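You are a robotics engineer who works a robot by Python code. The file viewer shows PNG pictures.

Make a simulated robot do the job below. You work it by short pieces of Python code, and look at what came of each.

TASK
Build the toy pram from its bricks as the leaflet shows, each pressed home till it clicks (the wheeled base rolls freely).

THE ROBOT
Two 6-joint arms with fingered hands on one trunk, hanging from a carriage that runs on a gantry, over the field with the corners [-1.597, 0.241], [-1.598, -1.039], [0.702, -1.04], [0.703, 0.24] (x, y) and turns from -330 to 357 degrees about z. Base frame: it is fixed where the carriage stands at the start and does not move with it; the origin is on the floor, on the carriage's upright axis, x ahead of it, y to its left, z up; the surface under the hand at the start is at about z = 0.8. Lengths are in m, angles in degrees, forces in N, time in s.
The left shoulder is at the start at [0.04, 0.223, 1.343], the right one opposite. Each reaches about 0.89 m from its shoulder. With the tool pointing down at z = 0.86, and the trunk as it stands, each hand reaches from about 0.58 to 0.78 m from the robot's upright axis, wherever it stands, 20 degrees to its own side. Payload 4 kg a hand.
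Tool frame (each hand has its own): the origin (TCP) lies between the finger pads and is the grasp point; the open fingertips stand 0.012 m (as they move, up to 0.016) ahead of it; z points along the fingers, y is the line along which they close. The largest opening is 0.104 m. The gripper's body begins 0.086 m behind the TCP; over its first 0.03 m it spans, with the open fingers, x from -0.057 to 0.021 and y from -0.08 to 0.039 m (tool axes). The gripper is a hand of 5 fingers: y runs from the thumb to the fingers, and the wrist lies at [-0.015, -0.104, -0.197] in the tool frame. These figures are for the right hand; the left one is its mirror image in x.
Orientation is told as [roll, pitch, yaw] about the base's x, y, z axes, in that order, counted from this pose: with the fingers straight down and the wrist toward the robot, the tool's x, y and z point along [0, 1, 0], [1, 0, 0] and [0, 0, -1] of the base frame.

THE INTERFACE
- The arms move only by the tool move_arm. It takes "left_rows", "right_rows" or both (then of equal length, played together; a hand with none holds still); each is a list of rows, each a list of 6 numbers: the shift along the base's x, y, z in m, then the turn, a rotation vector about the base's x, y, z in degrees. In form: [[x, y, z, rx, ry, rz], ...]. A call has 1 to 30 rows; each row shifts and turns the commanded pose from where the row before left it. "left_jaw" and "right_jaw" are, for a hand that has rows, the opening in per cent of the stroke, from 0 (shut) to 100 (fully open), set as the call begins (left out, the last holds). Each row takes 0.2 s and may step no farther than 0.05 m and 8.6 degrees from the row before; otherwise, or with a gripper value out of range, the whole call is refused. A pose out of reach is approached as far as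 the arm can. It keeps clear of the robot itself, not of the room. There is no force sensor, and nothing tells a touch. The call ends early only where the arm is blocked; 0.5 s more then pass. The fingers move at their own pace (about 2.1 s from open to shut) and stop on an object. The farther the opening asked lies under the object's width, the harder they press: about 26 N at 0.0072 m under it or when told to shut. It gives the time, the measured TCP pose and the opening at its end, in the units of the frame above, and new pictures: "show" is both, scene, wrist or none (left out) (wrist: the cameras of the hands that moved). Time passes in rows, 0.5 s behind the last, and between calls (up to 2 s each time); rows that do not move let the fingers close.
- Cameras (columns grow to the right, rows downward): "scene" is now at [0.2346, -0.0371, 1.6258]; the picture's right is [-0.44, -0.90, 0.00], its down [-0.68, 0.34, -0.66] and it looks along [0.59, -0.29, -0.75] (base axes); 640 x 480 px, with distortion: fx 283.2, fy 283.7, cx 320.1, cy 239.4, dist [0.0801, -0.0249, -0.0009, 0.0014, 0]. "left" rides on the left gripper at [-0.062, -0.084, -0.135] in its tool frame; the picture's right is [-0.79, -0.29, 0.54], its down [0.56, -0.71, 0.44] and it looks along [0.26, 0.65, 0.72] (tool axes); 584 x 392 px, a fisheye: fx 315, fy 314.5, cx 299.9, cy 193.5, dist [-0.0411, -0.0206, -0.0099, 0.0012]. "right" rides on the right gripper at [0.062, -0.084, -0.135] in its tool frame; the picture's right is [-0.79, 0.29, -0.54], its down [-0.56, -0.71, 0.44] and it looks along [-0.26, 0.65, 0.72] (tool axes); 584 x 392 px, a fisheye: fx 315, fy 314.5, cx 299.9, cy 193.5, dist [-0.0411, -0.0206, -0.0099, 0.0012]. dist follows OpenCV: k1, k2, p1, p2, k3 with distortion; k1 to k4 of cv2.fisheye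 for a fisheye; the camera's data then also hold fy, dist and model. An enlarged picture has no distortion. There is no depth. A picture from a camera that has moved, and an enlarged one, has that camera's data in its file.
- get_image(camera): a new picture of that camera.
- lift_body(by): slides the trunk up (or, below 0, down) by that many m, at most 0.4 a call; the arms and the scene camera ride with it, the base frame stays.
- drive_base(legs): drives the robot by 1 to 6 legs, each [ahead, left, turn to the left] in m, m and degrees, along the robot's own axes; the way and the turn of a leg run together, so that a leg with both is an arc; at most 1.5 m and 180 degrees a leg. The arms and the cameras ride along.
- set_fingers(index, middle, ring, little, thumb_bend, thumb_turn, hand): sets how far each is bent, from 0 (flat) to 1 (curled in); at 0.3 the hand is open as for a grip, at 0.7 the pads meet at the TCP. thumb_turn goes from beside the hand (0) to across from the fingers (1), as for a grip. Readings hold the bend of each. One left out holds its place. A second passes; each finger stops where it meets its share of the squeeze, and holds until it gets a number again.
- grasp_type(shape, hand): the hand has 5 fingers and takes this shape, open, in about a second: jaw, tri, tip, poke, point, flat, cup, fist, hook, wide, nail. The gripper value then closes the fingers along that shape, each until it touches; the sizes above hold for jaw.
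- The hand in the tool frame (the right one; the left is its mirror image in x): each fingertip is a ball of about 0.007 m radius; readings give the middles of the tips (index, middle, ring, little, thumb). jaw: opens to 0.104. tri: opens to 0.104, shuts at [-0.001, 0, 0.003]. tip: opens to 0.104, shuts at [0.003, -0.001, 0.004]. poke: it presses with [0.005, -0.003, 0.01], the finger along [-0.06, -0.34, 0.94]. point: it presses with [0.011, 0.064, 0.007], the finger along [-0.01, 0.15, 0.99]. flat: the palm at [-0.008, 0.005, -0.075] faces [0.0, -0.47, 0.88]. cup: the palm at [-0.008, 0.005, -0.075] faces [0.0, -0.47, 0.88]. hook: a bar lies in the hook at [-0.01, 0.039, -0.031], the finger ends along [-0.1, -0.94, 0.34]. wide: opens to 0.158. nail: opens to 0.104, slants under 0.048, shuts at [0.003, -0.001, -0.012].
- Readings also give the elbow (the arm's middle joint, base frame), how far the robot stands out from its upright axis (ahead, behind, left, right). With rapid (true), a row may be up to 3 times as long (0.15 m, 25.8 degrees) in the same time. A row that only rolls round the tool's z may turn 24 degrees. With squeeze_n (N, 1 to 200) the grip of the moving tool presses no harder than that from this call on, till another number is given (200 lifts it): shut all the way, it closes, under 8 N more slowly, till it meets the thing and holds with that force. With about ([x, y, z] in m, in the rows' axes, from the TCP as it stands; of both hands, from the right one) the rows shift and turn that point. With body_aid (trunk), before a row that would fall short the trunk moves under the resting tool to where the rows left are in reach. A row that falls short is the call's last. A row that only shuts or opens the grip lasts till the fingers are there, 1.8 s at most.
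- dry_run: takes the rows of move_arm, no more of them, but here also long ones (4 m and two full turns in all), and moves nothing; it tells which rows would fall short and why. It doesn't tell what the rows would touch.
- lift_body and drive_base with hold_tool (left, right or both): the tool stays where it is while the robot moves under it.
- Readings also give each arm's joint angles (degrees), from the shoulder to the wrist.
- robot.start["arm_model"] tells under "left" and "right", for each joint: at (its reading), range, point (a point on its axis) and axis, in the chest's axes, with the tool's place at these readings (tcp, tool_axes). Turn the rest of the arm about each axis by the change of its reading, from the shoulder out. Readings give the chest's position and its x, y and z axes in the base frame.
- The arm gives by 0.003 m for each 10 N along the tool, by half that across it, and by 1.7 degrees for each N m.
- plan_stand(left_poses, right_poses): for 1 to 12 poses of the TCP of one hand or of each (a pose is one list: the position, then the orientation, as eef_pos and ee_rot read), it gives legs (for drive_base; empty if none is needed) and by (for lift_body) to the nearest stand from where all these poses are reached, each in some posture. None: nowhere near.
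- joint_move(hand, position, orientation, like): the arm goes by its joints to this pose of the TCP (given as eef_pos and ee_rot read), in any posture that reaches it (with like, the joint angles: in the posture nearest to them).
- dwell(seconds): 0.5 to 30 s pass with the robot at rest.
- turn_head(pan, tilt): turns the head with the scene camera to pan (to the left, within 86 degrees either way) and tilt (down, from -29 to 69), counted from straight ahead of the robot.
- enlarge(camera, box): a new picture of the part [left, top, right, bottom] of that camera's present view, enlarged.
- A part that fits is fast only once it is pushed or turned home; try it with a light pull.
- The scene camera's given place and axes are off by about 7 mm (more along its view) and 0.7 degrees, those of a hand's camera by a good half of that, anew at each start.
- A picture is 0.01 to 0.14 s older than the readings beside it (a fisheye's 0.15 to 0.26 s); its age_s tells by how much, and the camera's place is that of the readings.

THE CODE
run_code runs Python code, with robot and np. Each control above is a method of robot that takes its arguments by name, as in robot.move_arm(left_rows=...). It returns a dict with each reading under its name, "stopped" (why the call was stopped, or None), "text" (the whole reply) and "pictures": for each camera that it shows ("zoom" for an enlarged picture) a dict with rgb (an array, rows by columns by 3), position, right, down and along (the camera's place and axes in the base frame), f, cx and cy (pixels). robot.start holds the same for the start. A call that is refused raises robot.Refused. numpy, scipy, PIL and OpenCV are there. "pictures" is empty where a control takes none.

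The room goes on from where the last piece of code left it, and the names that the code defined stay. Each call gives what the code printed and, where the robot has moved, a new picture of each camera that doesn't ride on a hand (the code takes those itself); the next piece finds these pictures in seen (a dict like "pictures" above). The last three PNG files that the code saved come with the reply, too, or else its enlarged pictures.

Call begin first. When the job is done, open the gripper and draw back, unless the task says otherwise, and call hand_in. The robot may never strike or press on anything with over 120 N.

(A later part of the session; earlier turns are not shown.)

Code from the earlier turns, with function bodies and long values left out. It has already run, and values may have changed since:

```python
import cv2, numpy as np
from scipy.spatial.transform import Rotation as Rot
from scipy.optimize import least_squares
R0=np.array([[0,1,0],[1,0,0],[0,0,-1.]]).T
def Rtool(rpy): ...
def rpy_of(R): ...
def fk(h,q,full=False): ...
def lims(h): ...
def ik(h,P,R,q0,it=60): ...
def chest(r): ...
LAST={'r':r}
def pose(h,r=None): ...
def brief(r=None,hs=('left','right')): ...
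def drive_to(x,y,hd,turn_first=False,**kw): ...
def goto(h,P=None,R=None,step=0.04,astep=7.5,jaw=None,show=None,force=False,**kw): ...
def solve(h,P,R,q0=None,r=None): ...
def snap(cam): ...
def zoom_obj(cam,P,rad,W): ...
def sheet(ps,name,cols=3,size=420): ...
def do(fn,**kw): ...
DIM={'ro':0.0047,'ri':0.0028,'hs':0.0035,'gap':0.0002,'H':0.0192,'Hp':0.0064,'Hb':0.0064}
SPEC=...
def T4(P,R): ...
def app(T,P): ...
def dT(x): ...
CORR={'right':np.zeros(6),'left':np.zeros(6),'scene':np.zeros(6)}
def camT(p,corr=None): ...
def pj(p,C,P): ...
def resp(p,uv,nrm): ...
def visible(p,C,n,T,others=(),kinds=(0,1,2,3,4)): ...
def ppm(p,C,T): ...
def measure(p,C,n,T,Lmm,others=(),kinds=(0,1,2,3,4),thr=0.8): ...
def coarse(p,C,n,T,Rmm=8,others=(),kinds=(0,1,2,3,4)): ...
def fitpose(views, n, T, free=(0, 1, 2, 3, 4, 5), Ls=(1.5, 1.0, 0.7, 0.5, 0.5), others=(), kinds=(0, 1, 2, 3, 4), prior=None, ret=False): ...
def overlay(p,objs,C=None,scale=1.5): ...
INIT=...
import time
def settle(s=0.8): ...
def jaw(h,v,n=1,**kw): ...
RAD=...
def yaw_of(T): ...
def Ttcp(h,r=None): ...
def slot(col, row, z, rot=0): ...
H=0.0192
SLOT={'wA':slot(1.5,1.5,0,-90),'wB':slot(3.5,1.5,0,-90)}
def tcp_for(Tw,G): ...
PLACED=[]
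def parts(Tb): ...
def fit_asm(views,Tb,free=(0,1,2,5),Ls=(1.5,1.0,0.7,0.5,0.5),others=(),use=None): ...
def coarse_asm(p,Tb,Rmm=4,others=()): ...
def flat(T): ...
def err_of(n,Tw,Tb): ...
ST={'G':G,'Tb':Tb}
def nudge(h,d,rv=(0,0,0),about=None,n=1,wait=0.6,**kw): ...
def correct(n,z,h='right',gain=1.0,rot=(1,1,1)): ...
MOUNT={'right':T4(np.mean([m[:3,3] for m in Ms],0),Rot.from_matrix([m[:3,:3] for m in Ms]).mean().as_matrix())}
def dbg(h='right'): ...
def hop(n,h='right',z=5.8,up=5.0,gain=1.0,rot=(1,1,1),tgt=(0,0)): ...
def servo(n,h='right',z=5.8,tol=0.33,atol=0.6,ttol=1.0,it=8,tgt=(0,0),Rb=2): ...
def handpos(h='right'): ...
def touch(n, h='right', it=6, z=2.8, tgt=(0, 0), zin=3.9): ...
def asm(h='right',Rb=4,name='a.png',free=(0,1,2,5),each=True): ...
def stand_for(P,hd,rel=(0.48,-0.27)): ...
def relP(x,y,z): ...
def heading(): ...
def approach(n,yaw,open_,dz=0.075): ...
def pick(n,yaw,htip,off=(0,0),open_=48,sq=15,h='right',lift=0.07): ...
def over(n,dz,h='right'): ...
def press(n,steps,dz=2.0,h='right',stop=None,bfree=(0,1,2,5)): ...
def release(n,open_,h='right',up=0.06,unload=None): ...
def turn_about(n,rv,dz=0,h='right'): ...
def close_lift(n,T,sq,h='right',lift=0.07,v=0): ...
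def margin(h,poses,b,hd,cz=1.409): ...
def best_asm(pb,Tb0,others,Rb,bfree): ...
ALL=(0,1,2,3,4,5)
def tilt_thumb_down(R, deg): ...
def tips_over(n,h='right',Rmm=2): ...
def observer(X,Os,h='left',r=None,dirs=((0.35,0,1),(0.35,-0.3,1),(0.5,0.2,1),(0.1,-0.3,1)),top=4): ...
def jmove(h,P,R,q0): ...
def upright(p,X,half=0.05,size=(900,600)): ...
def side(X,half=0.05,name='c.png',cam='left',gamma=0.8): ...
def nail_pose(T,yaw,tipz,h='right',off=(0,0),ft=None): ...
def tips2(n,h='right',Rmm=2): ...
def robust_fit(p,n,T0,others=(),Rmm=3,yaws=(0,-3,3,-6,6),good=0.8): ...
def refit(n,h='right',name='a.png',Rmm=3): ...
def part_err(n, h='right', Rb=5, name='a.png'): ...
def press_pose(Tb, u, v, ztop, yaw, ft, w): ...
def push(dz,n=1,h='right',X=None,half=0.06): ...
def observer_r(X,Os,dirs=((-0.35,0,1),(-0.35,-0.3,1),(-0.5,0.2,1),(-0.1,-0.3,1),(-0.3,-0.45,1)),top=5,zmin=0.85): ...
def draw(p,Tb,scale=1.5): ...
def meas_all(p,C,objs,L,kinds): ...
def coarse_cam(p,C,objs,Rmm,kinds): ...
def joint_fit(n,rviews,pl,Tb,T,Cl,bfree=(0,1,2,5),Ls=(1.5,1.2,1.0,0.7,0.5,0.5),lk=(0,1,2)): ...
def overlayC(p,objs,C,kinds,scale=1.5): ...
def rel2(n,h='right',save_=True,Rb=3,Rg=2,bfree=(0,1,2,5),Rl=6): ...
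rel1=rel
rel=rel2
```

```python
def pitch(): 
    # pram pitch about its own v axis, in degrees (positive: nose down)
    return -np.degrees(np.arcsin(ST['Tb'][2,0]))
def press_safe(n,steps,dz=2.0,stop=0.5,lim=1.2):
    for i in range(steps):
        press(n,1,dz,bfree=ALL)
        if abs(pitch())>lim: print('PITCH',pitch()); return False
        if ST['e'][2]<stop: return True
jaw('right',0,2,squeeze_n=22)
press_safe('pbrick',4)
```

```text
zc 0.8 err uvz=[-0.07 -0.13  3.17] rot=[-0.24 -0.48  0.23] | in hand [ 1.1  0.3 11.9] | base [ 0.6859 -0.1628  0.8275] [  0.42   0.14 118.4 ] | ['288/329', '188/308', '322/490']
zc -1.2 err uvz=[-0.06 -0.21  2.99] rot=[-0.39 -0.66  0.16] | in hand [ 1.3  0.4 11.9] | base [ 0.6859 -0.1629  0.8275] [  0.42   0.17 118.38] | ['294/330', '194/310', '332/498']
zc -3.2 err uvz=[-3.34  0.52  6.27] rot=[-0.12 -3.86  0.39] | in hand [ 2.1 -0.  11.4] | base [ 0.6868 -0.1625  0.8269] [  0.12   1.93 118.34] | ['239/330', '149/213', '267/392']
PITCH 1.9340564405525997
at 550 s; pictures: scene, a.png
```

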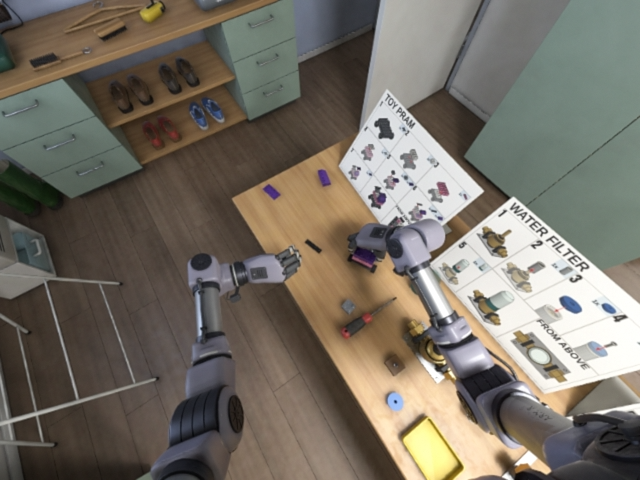

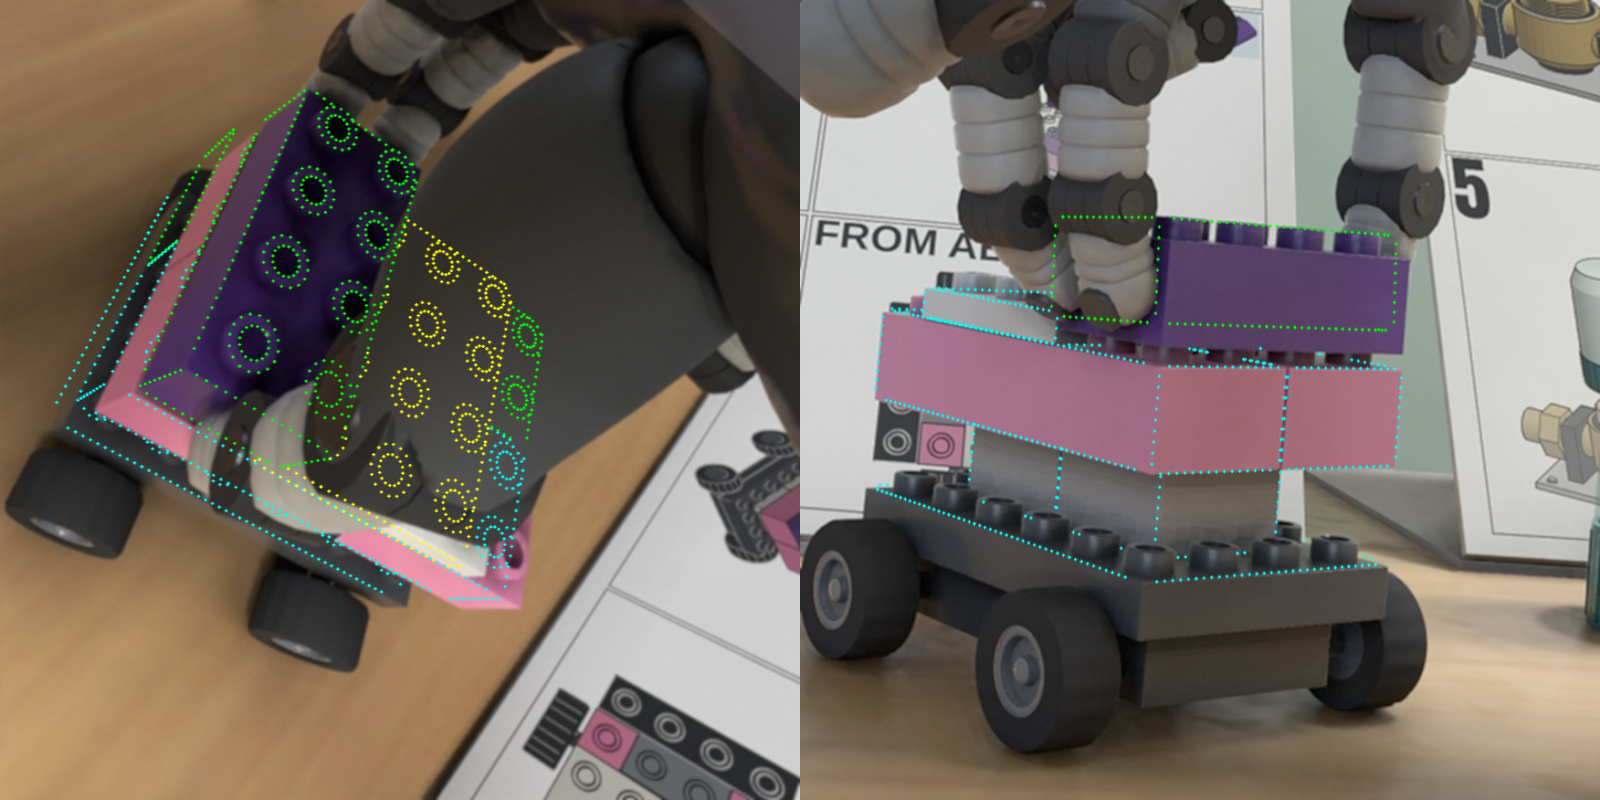

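```python
def reseed(n,e=(0,0,3.0),h='right'):
    W=snap(h); W['cam']=h; p=zoom_obj(h,app(camT(W)@ST['Gc'],[0,0,DIM[SPEC[n][2]]*0.7]),RAD[n],W)
    T,i=robust_fit(p,n,camT(p)@ST['Gc'],Rmm=3); ST['Gc']=np.linalg.inv(camT(p))@T
    S_=SLOT[n].copy(); S_[:3,3]+=np.array(e)/1000; ST['Tb']=flat(T)@np.linalg.inv(S_)
def press(n,steps,dz=2.0,h='right',stop=None,bfree=(0,1,2,5)):
    for i in range(steps):
        e=ST['e'].copy(); nudge(h,[0,0,-dz/1000]); ST['zc']=ST.get('zc',ST['e'][2])-dz
        reseed(n,(0,0,max(e[2]-0.4,0)),h)
        print('zc %.1f'%ST['zc'],end=' '); e=rel(n,h,save_=True,Rb=1.6,Rg=0,bfree=bfree)
        if stop is not None and e[2]<stop: break
reseed('pbrick'); rel('pbrick',Rb=1.6,Rg=0,bfree=ALL)
```

```text
err uvz=[ 0.55 -0.28  2.77] rot=[-0.51 -1.68  0.17] | in hand [ 2.   0.1 11.4] | base [ 0.6873 -0.165   0.8296] [  0.26   0.16 118.46] | ['239/335', '197/315', '358/489']
at 550 s; pictures: a.png
```

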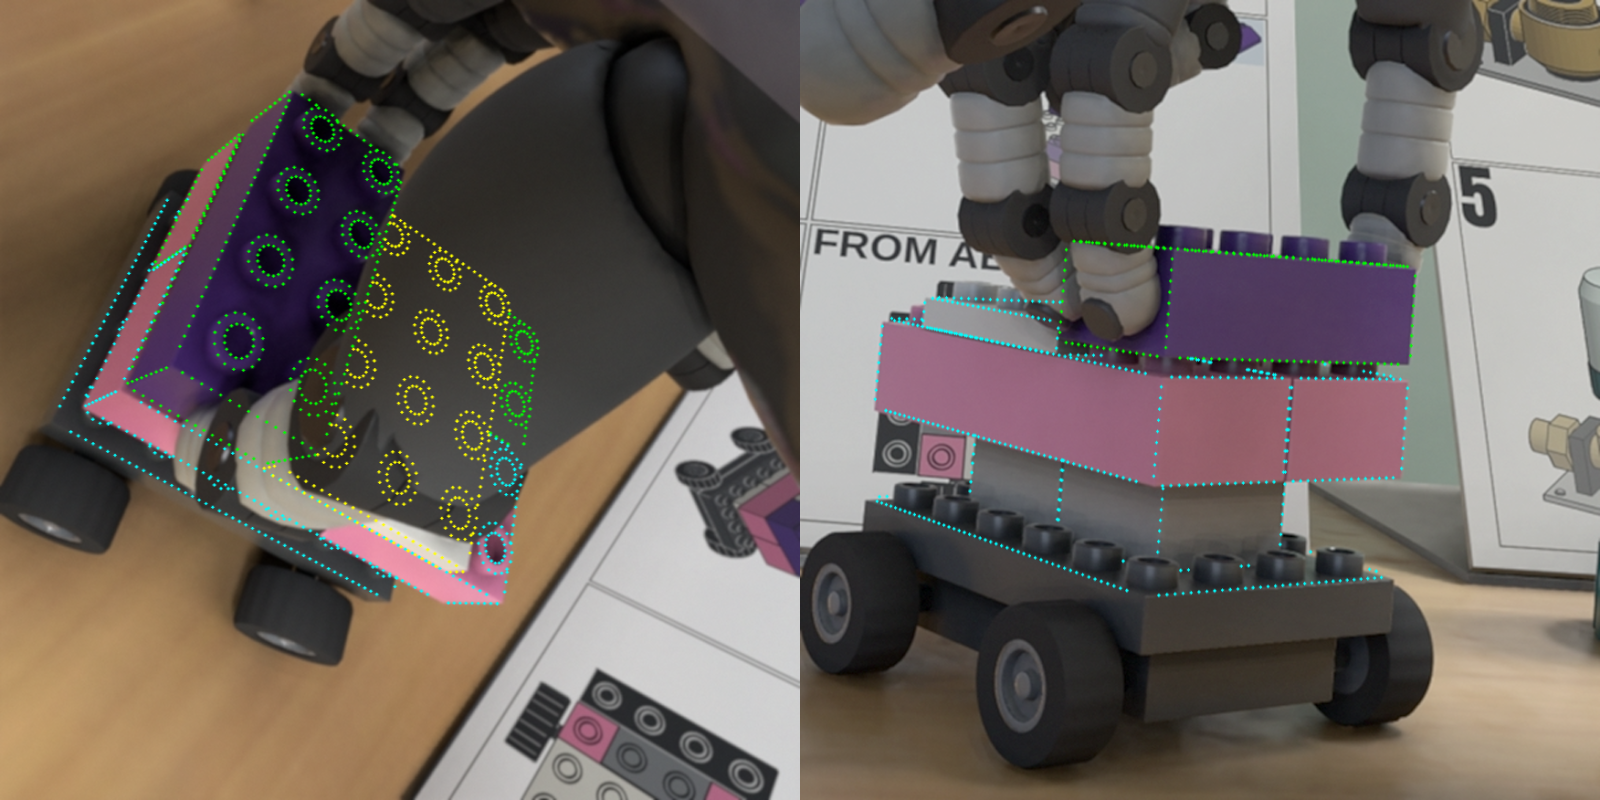

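```python
press_safe('pbrick',4,lim=1.0)
```

```text
zc -5.2 err uvz=[ 0.27 -0.28  2.71] rot=[-0.55 -1.24  0.19] | in hand [ 1.7 -0.2 11.1] | base [ 0.6873 -0.1669  0.8277] [  0.41   0.2  118.37] | ['231/332', '177/310', '351/498']
zc -7.2 err uvz=[ 0.36 -0.21  2.5 ] rot=[-0.73 -1.52  0.24] | in hand [ 1.6 -0.6 10.7] | base [ 0.6883 -0.1652  0.8284] [  0.37   0.22 118.49] | ['239/335', '188/315', '360/494']
zc -9.2 err uvz=[ 0.02 -0.15  0.99] rot=[-0.74 -1.15  0.31] | in hand [ 1.2 -0.9 10.5] | base [ 0.6868 -0.1669  0.8279] [  0.36   0.32 118.53] | ['257/322', '196/309', '358/494']
zc -11.2 err uvz=[-0.03 -0.31  0.13] rot=[-1.29 -0.11  0.3 ] | in hand [ 0.7 -0.7 10.6] | base [ 0.6883 -0.166   0.8279] [  0.67   0.03 118.65] | ['277/317', '198/302', '309/448']
at 554 s; pictures: scene, a.png
```

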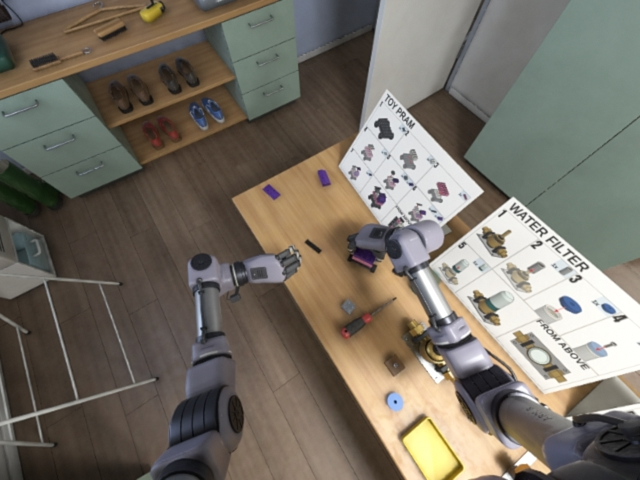

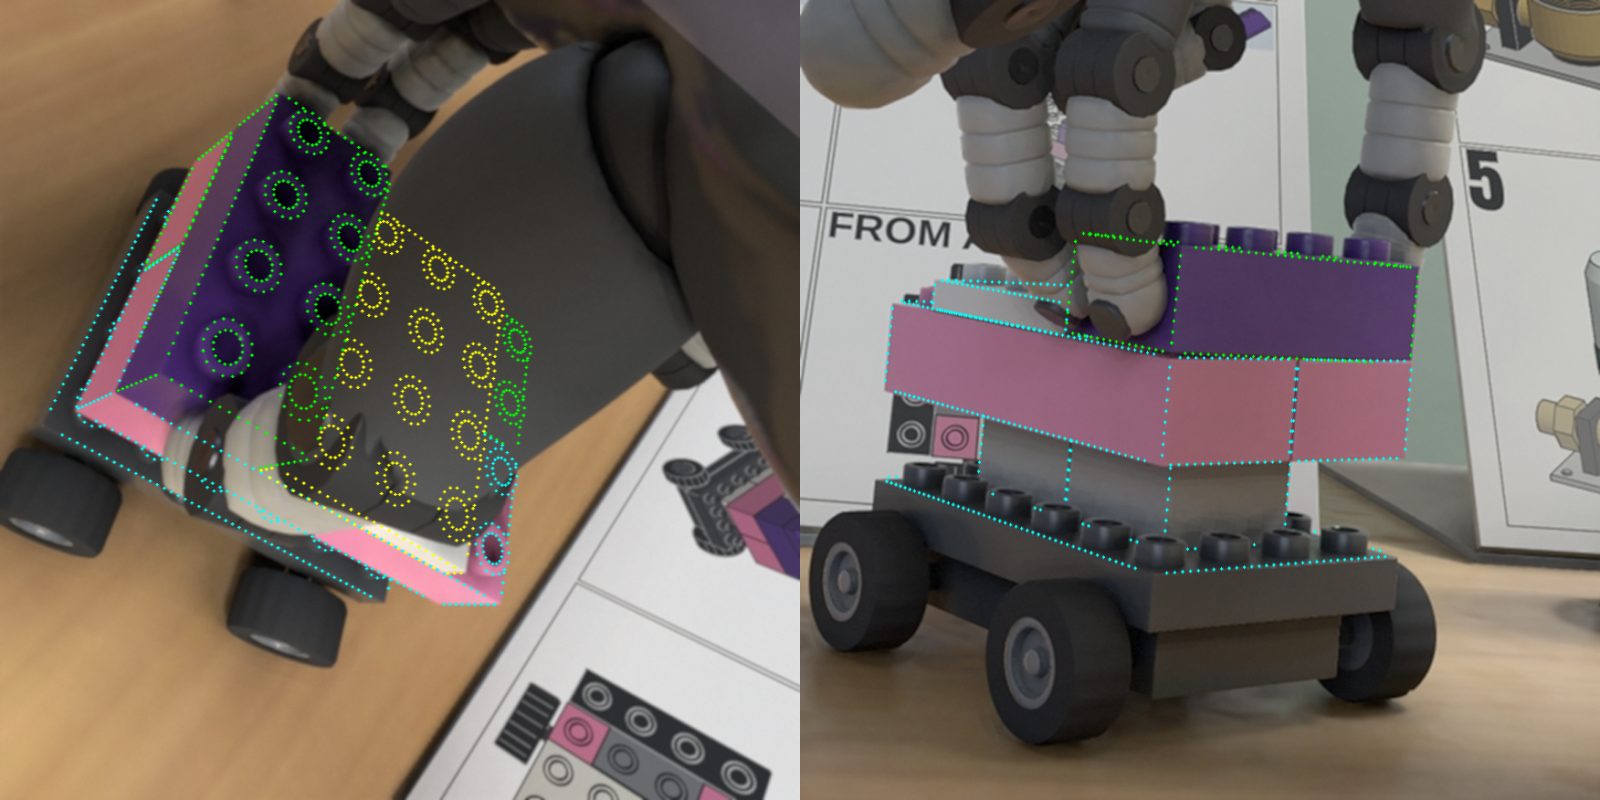

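```python
def turn_about(n,rv,dz=0,h='right'):
    e=ST['e'].copy(); Rb=ST['Tb'][:3,:3]; nudge(h,[0,0,-dz/1000],Rb@np.array(rv,float),about=ST['T'][:3,3]-pose(h)[0],n=2); ST['zc']-=dz
    reseed(n,(0,0,max(e[2]-0.2,0)),h); print('zc %.1f'%ST['zc'],end=' '); return rel(n,h,Rb=1.6,Rg=0,bfree=ALL)
turn_about('pbrick',[2,0,0],1.5)
if abs(pitch())<1: press('pbrick',1,1.5,bfree=ALL)
side(app(ST['Tb'],[0.02,0,0.05]),0.05);
```

```text
zc -12.7 err uvz=[-0.11 -0.   -0.  ] rot=[0.19 0.02 0.18] | in hand [ 0.7 -1.5  9.5] | base [ 0.6902 -0.1671  0.8281] [  0.12   0.29 118.62] | ['263/308', '186/293', '307/449']
zc -14.2 err uvz=[-0.14  0.02 -0.05] rot=[0.08 0.06 0.26] | in hand [ 0.7 -1.5  9.3] | base [ 0.6901 -0.1673  0.8282] [  0.22   0.31 118.54] | ['250/311', '198/296', '302/438']
at 557 s; pictures: scene, a.png, c.png
```

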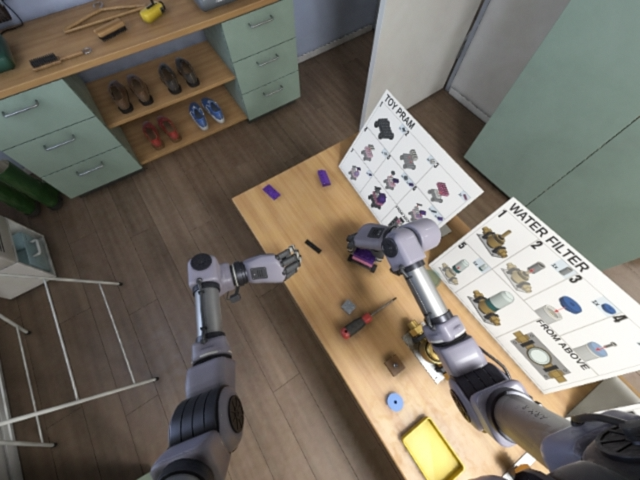

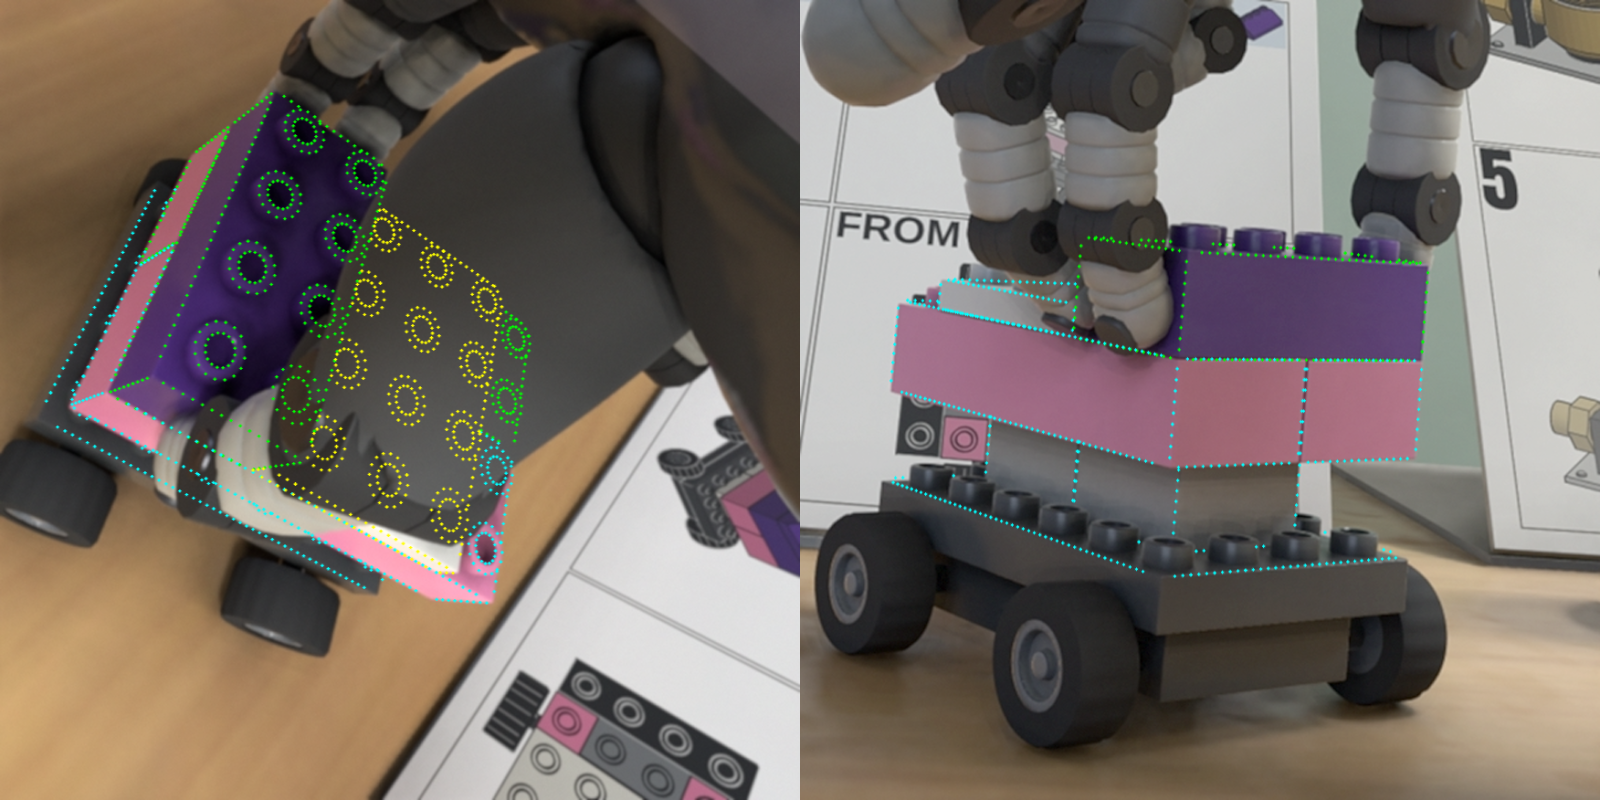

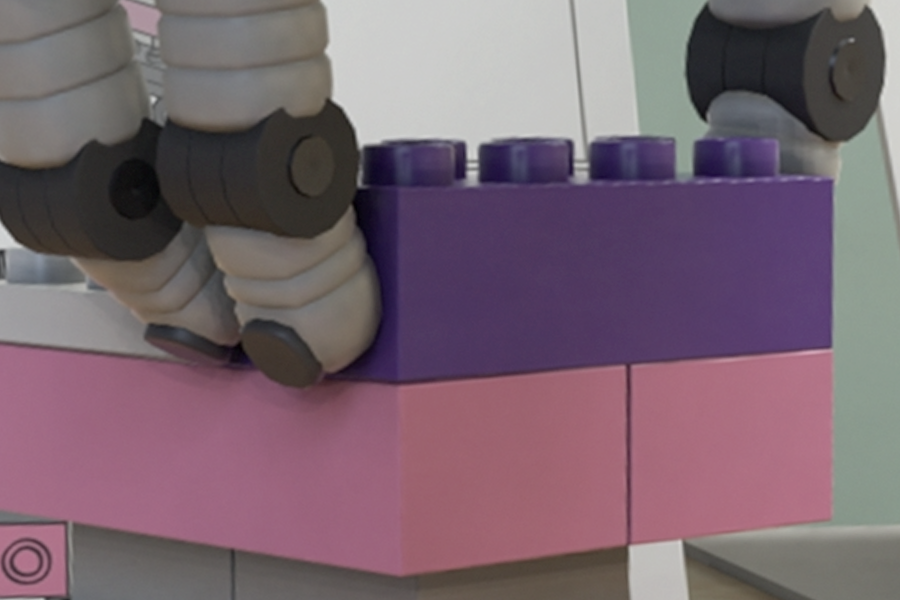

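```python
nudge('right',[0,0,0.005],ST['Tb'][:3,:3]@np.array([-2.,0,0]),about=ST['T'][:3,3]-pose('right')[0],n=2)
release('pbrick',78,unload=6,up=0.05)
goto('right',app(ST['Tb'],[-0.01,0,0.115]),[0,0,25]); settle(); ST['Tb'][2,3]=0.8283; asm(Rb=9)
side(app(ST['Tb'],[0.0,0,0.04]),0.06);
```

```text
asm p=[ 0.6875 -0.1629  0.8288] rpy=[  0.     0.   118.88] {'n': 1163, 'inl': 930, 'med': 0.101}
    base dz -16.19 [24.02  0.23 -0.03] 33 49
    pinkB dz -0.11 [-0.95  0.4   0.  ] 125 137
    pinkA dz -0.22 [-1.34  0.02 -0.  ] 151 216
    wplate dz 0.14 [ 0.01  0.02 -0.  ] 402 490
    pbrick dz -0.08 [-0.09  0.5  -0.  ] 343 421
at 566 s; pictures: scene, a.png, c.png
```

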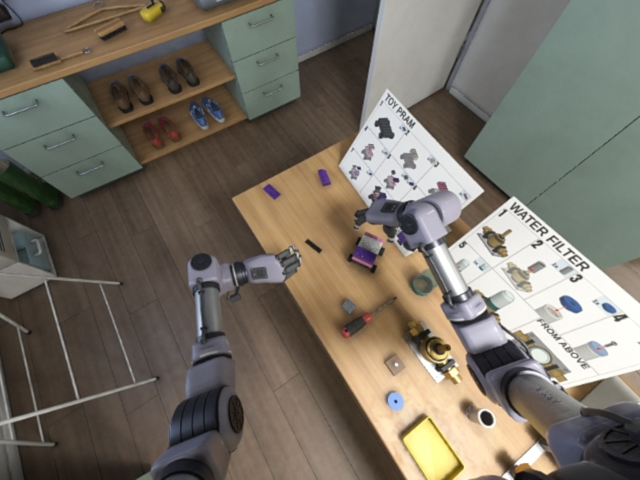

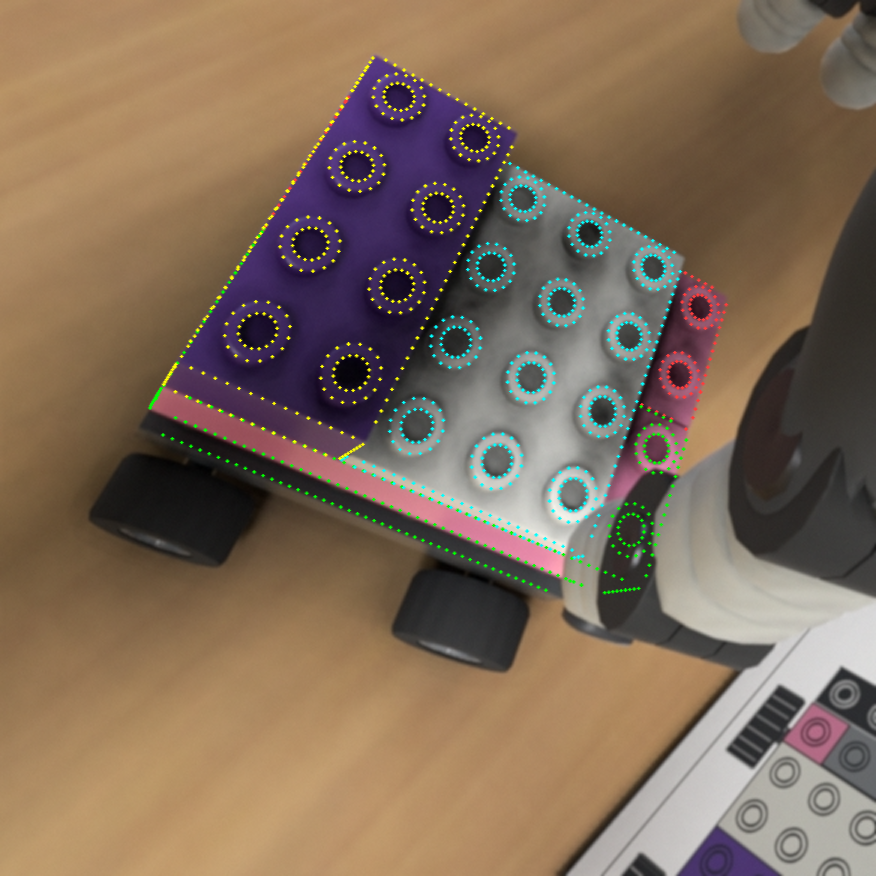

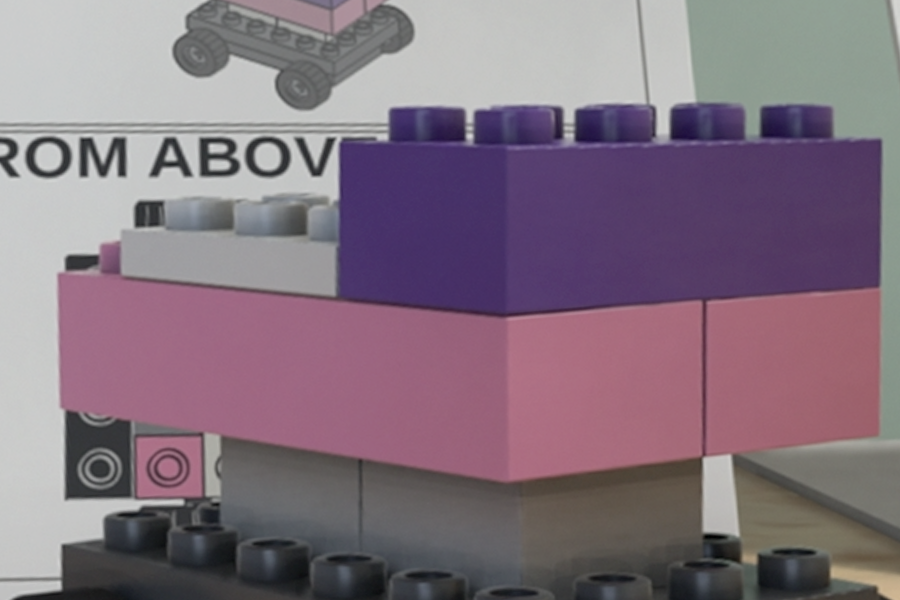

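```python
SLOT['grey']=slot(-0.5,1.5,2*H,-90); SLOT['black']=slot(-1,1.5,3*H,-90); SLOT['slope']=slot(4.5,1.5,3*H,90); SLOT['pplate']=slot(3.5,1.5,4*H,-90)
def hand_spheres(h,open_y=0.03):
    s=[]
    for x in(0.008,-0.01):
        for t in np.linspace(0,1,4): s.append([x,open_y+0.03*np.sin(t*2.2)*0.7,0.003-0.09*t,0.011])
    for x in(-0.028,-0.048):
        s+= [[x,0.035,-0.04,0.012],[x,0.03,-0.08,0.014],[x,0.0,-0.045,0.012]]
    for t in np.linspace(0,1,4): s.append([0,-open_y-0.02*t,0.003-0.085*t,0.011+0.008*t])
    for x in(0.0,-0.035):
        for y,z in((0.015,-0.10),(-0.02,-0.115),(-0.055,-0.12),(-0.06,-0.15)): s.append([x,y,z,0.027])
    s+=[[-0.015,-0.085,-0.17,0.042],[-0.015,-0.104,-0.197,0.058],[0.062,-0.084,-0.135,0.028],[0.03,-0.09,-0.16,0.02]]
    s=np.array(s)
    if h=='left': s[:,0]*=-1
    return s
def body(h,Tt,q,c,Rc,open_y):
    s=hand_spheres(h,open_y); P=app(Tt,s[:,:3]); pts=fk(h,q,True)[2]@Rc.T+c
    fa=np.array([pts[2]+(pts[4]-pts[2])*t for t in np.linspace(0,1,6)])
    return np.vstack([P,fa]),np.r_[s[:,3],np.full(6,0.05)]
def clearance(A,B): return (np.linalg.norm(A[0][:,None]-B[0][None],axis=2)-A[1][:,None]-B[1][None]).min()
def left_hold_pose(X,az,tilt,roll,tip=(0,0,0.004)):
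    # fingers point toward azimuth az, tilted from straight down; roll about the finger axis
    R=Rot.from_euler('z',az,degrees=True).as_matrix()@Rot.from_euler('y',-tilt,degrees=True).as_matrix()@Rot.from_euler('z',roll,degrees=True).as_matrix()@R0
    return T4(np.array(X)+[0,0,0.007]-R@np.array(tip),R)
def marg(h,q): lo,hi=lims(h); return min((q-lo).min(),(hi-q).min(),q[2]-30,abs(q[4])-12)
def search2(TRs,X,stands,cz=1.409,top=10):
    out=[]
    for (bx,by,hd) in stands:
        Rc=Rot.from_euler('z',hd,degrees=True).as_matrix(); c=np.array([bx,by,cz]); RB=[]; mr=99
        for Tr in TRs:
            qr,e=ik('right',Rc.T@(Tr[:3,3]-c),Rc.T@Tr[:3,:3],np.array([15,0,80,45,-80,-60.]),60)
            if e>1e-3: mr=-1; break
            mr=min(mr,marg('right',qr)); RB.append(body('right',Tr,qr,c,Rc,0.035))
        if mr<5: continue
        for az in(-115,-100,-85,-70):
            for tilt in(15,30,45):
                for roll in(-60,-30,0,30):
                    Tl=left_hold_pose(X,az,tilt,roll)
                    wr=Rc.T@(app(Tl,[0.015,-0.104,-0.197])-c)
                    if wr[1]<0.07: continue
                    ql,e=ik('left',Rc.T@(Tl[:3,3]-c),Rc.T@Tl[:3,:3],np.array([15,-5,80,-45,-70,60.]),40)
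                    if e>1e-3: continue
                    LB=body('left',Tl,ql,c,Rc,0.008); cl=min(clearance(LB,b) for b in RB); zmin=(LB[0][:,2]-LB[1])[4:].min()
                    out.append((min(mr,marg('left',ql),15)+min(cl,0.04)*400-0.1*tilt,(bx,by,hd),(az,tilt,roll),round(mr,1),round(marg('left',ql),1),round(cl,3),qr.round(0),ql.round(0)))
    out.sort(key=lambda a:-a[0])
    for a in out[:top]: print(round(a[0],1),*a[1:])
    return out
Tb=ST['Tb']; yv=yaw_of(Tb)-90
TRs=[T4(app(Tb,[-0.045,0,0.0064+2*H+0.015+dz]),Rtool([0,0,yv])) for dz in(0,0.05)]
X=app(Tb,[0.026,0,0.0064+3*H+0.002])
t0=time.time()
out=search2(TRs,X,[(x,0.23,hd) for x in(0.28,0.33,0.38,0.43) for hd in(-30,-37,-44,-51)]); print(time.time()-t0)
```

```text
17.9 (0.28, 0.23, -37) (-100, 45, -60) 13.0 12.2 0.026 [ 34. -10.  65.  24. -82. -61.] [  34.  -11.   48.   61.  -87. -138.]
17.7 (0.28, 0.23, -37) (-85, 45, -60) 13.0 9.8 0.031 [ 34. -10.  65.  24. -82. -61.] [  21.  -13.   68.   57.  -78. -127.]
17.5 (0.28, 0.23, -44) (-70, 45, 0) 6.5 6.2 0.039 [ 40. -16.  53.  21. -78. -65.] [ -1. -17.  66. -69.  24.  46.]
16.2 (0.33, 0.23, -44) (-85, 45, -60) 8.3 10.5 0.031 [ 31. -15.  69.  21. -86. -65.] [  10.  -12.   84.   55.  -76. -121.]
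15.1 (0.28, 0.23, -44) (-85, 45, 30) 6.5 3.6 0.042 [ 40. -16.  53.  21. -78. -65.] [ -3. -19.  89.  51. -24. -53.]
14.4 (0.28, 0.23, -44) (-85, 45, -60) 6.5 16.2 0.031 [ 40. -16.  53.  21. -78. -65.] [  16.   -7.   77.   61.  -75. -122.]
14.4 (0.28, 0.23, -37) (-100, 45, 0) 13.0 12.3 0.016 [ 34. -10.  65.  24. -82. -61.] [ 15. -11.  70.  73. -59. -91.]
14.2 (0.28, 0.23, -37) (-100, 45, -30) 13.0 14.0 0.014 [ 34. -10.  65.  24. -82. -61.] [  25.   -9.   58.   72.  -75. -115.]
14.0 (0.33, 0.23, -44) (-100, 45, -60) 8.3 13.7 0.026 [ 31. -15.  69.  21. -86. -65.] [  19.   -9.   72.   61.  -88. -129.]
13.9 (0.38, 0.23, -44) (-100, 45, -60) 10.9 8.1 0.026 [ 24. -12.  82.  23. -92. -66.] [  13.  -15.   79.   55.  -88. -128.]
7.099088668823242
at 566 s; pictures: none, as the robot has not moved
```

```python
goto('right',relP(0.48,-0.27,0.97),[0,0,heading()+40],jaw=48)
b=stand_for(INIT['grey'][:3,3],15); print(b)
drive_to(b[0],b[1],15,turn_first=True); brief()
T=approach('grey',104,48)
```

```text
[0.0513 0.1145]
left [0.5615, 0.1884, 0.9136] [56.3, -24.3, -121.2] w 0.0082 q [26.8, -8.4, 0.0, 54.2, 73.8, -87.5, -148.5] el [0.219, 0.3418, 1.1187]
right [0.5805, -0.0215, 0.9708] [0.0, 0.0, 54.5] w 0.05 q [5.6, 14.8, 0.0, 110.6, 36.2, -83.8, -30.7] el [0.2252, -0.1581, 1.0798]
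base [0.0475, 0.1181, 14.6] chest [0.0467, 0.1177, 1.4075] t 570.3
grey p=[ 0.5837 -0.0197  0.8027] rpy=[ 0.    0.   13.27] {'n': 243, 'nvis': 245, 'inl': 242, 'med': 0.04510814008924539}
at 573 s; pictures: scene, a.png
```

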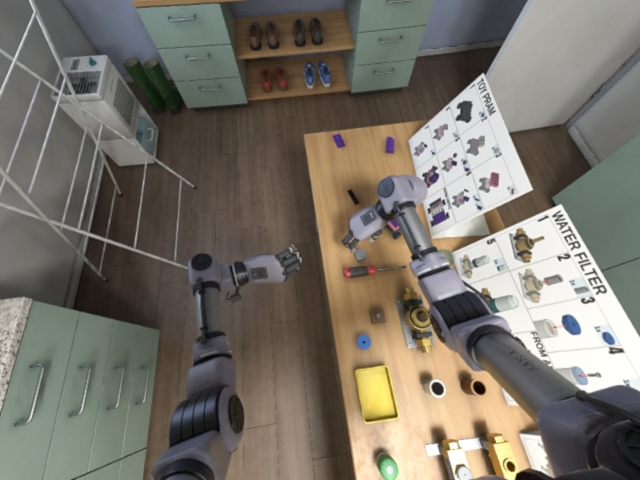

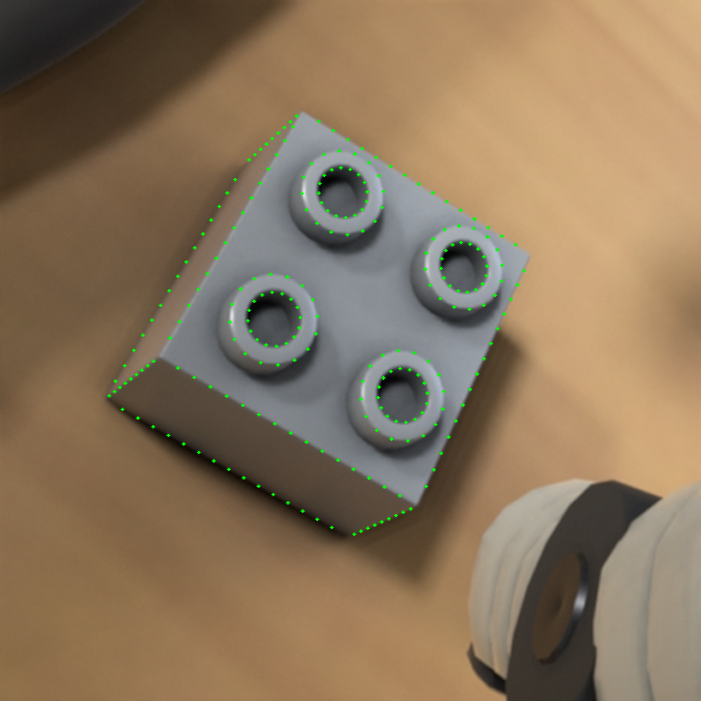

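```python
INIT['grey']=INIT['grey']@T4([0,0,0],90)
pick('grey',103.27,0.0122,off=(0,0.002),open_=48,sq=15,lift=0.12)
do('grasp_type',shape='poke',hand='left'); r=settle(1.0); print(np.array(r['left_fingertips'])*1000,r['left_bend'])
for az,tilt,roll in((-90,45,-60),(-90,40,-45),(-95,45,-50)):
    Tl=left_hold_pose(X,az,tilt,roll); print(Tl[:3,:3]@np.array([0.06,-0.34,0.94]),rpy_of(Tl[:3,:3]))
```

```text
grey p=[ 0.5841 -0.0191  0.8016] rpy=[  0.     0.   103.29] {'n': 221, 'nvis': 245, 'inl': 212, 'med': 0.06690804906873483}
at grasp [ 0.4 -0.5 -0.6]
width 0.0238 [[  8.2  18.2   5.3]
 [ -9.6  19.2   4.4]
 [ -1.3 -23.2   3.1]]
width 0.0238
inhand grey world p=[ 0.5857 -0.0169  0.9215] rpy=[ -1.37   0.7  104.68] tool [-2.5  2.2 13.1] {'n': 169, 'nvis': 245, 'inl': 153, 'med': 0.06772068041670362}
[[ -4.9  -1.    2.6]
 [ 10.5  -3.5 -46. ]
 [ 25.9  -7.1 -54.5]
 [ 42.4  -9.5 -60.7]
 [ -6.4  -3.  -40.9]] [0.71, 0.93, 0.95, 0.96, 1.0, 1.0]
[ 0.3244 -0.5812 -0.7481] [  40.8934  -20.7048 -157.7923]
[ 0.2828 -0.4526 -0.8473] [  30.6821  -27.034  -142.5463]
[ 0.2506 -0.5666 -0.7867] [  37.4537  -27.034  -154.3179]
at 585 s; pictures: scene, b.png, a.png
```

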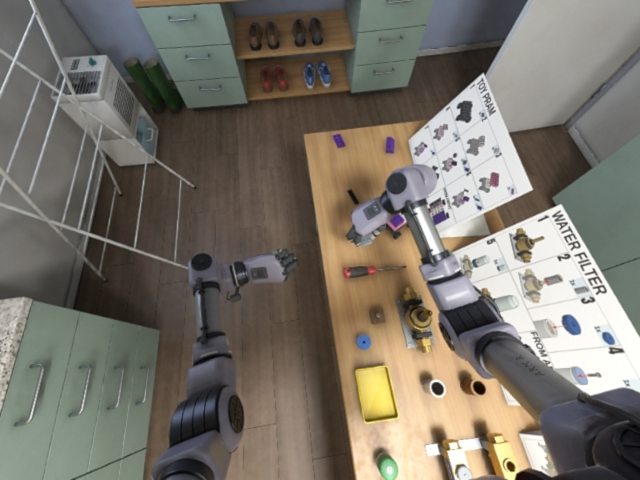

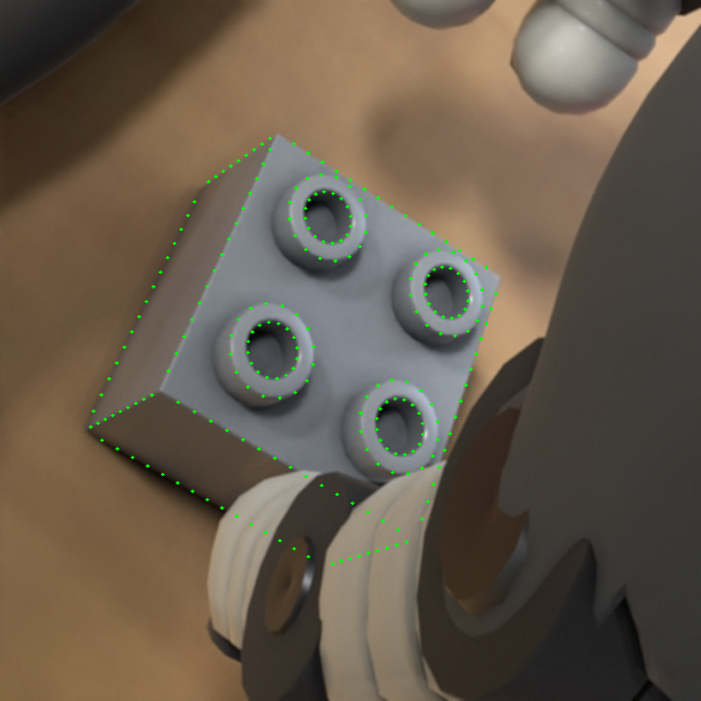

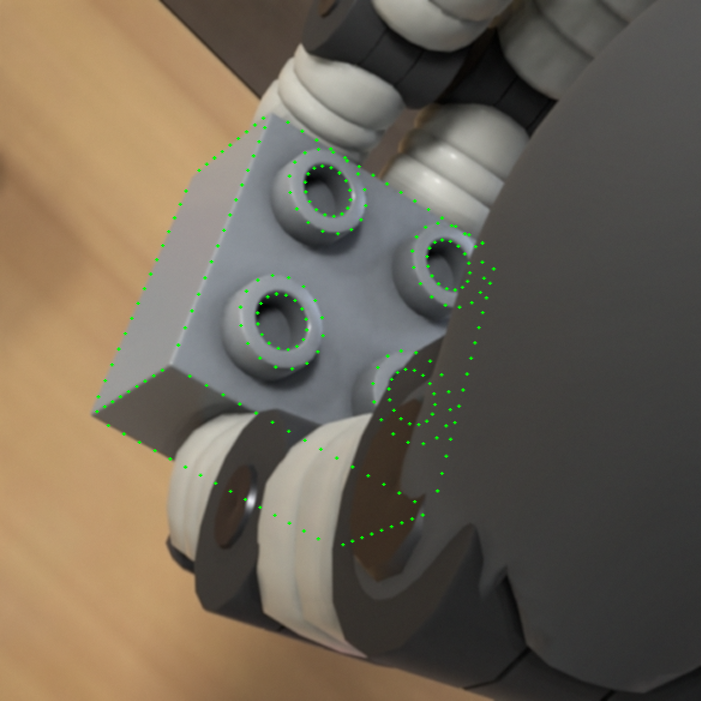

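```python
STAND2=(0.29,0.23,-39)
def to_current(Tw,stand):
    c,Rc=chest(LAST['r']); Cs=T4([stand[0],stand[1],c[2]],stand[2]); return T4(c,Rc)@np.linalg.inv(Cs)@Tw
TIPL=(-0.0049,-0.001,0.0026)
def TL(u,ztop,v=0,dz=0,du=0): return left_hold_pose(app(ST['Tb'],[u+du,v,0.0064+ztop+dz-0.0024]),-90,45,-55,TIPL)
def prepose(n,ztop,dzr=0.08):
    Tl=to_current(TL(0.026,ztop,dz=0.07,du=0.06),STAND2)
    Tt=ST['Tb']@SLOT[n]; Tt[2,3]+=dzr; P,R=tcp_for(Tt,MOUNT['right']@ST['Gc']); Tr=to_current(T4(P,R),STAND2)
    print(solve('left',Tl[:3,3],Tl[:3,:3])[:2],solve('right',Tr[:3,3],Tr[:3,:3])[:2])
    return Tl,Tr
Tl,Tr=prepose('grey',3*H)
goto('left',Tl[:3,3],Tl[:3,:3],step=0.03); goto('right',Tr[:3,3],Tr[:3,:3],step=0.03); brief()
drive_to(*STAND2); settle(); brief()
```

```text
(array([   8.9665,  -12.5231,   96.7926,   57.5347,  -89.3695, -110.988 ]), np.float64(4.530797731938981e-06)) (array([ 34.6286, -11.4932,  69.8183,  23.7787, -86.8007, -58.5156]), np.float64(2.030722337580658e-07))
left [0.5266, 0.2081, 0.9586] [43.1, -24.6, -105.1] w 0.0002 q [11.7, -11.3, 0.0, 89.3, 61.7, -88.2, -118.4] el [0.1417, 0.3014, 1.0854]
right [0.6421, 0.1992, 0.9713] [1.4, -1.1, 81.3] w 0.0238 q [34.3, -11.9, 0.0, 70.6, 23.7, -87.2, -58.4] el [0.3318, 0.0324, 1.1476]
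base [0.047, 0.1179, 14.6] chest [0.0463, 0.1173, 1.4075] t 588.7
left [0.6499, -0.1026, 0.9578] [43.2, -24.5, -159.1] w 0.0002 q [11.7, -11.3, 0.0, 89.3, 61.7, -88.2, -118.4] el [0.5002, 0.2604, 1.0867]
right [0.7102, -0.2014, 0.97] [1.4, -1.0, 27.2] w 0.0242 q [34.1, -11.9, 0.0, 70.7, 23.6, -87.1, -58.2] el [0.3937, -0.0478, 1.1482]
base [0.2887, 0.2268, -39.5] chest [0.2928, 0.2313, 1.4098] t 593.9
at 594 s; pictures: scene
```

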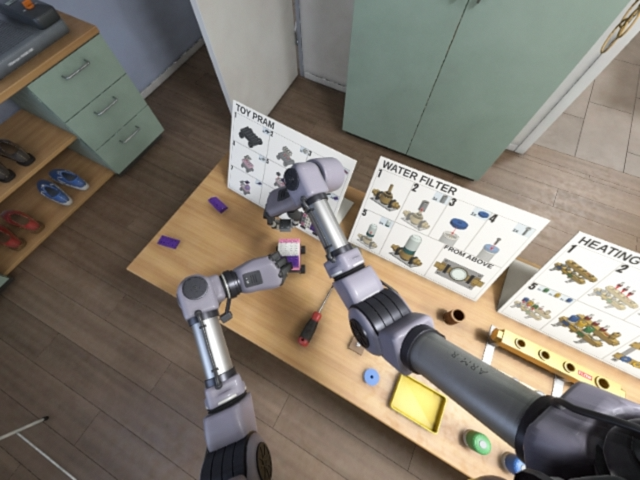

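```python
over('grey',0.04); rel1('grey',Rb=7)
Tl=TL(0.024,3*H+0.0045,dz=0.015); print(solve('left',Tl[:3,3],Tl[:3,:3])[:2])
r=goto('left',Tl[:3,3],Tl[:3,:3],step=0.02); print(r['text'][:300]); settle(); print((pose('left')[0]-Tl[:3,3])*1000); brief()
sheet([snap('left'),snap('right')],'b.png',2,700)
```

```text
err uvz=[ 2.28 -0.26 40.86] rot=[-0.41  0.52 -0.87] | in hand [-2.1  0.1 14.5] | base [ 0.6879 -0.1636  0.8284] [  0.     0.   118.77] | tcp [ 0.7082 -0.2023  0.9295] | 146/168 917/1192
(array([  20.5651,  -11.6203,   71.1505,   59.6859,  -79.5289, -121.8814]), np.float64(1.9148454723127845e-07))
clock: 596.9
left_eef_pos: [0.6523, -0.1094, 0.954]
left_ee_rot: [42.7, -24.4, -158.4]
left_grip_width: 0.0002
left_shape: poke
left_bend: [0.71, 0.93, 0.95, 0.96, 1.0, 1.0]
left_fingertips: [[-0.0049, -0.001, 0.0026], [0.0105, -0.0035, -0.046], [0.0259, -0.0071, -0.0545], [0.0424, -0.0095, -0.0607]
[-25.6822  35.2567  31.9106]
left [0.6527, -0.1087, 0.9535] [42.7, -24.4, -158.4] w 0.0002 q [12.8, -11.4, 0.0, 87.1, 61.3, -87.2, -118.8] el [0.5041, 0.2598, 1.0846]
right [0.7082, -0.2023, 0.9295] [1.4, -1.0, 27.6] w 0.0234 q [33.9, -10.9, 0.0, 63.7, 24.9, -80.9, -62.0] el [0.3885, -0.0528, 1.144]
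base [0.2887, 0.2268, -39.5] chest [0.2928, 0.2313, 1.4098] t 597.7
at 598 s; pictures: scene, a.png, b.png
```

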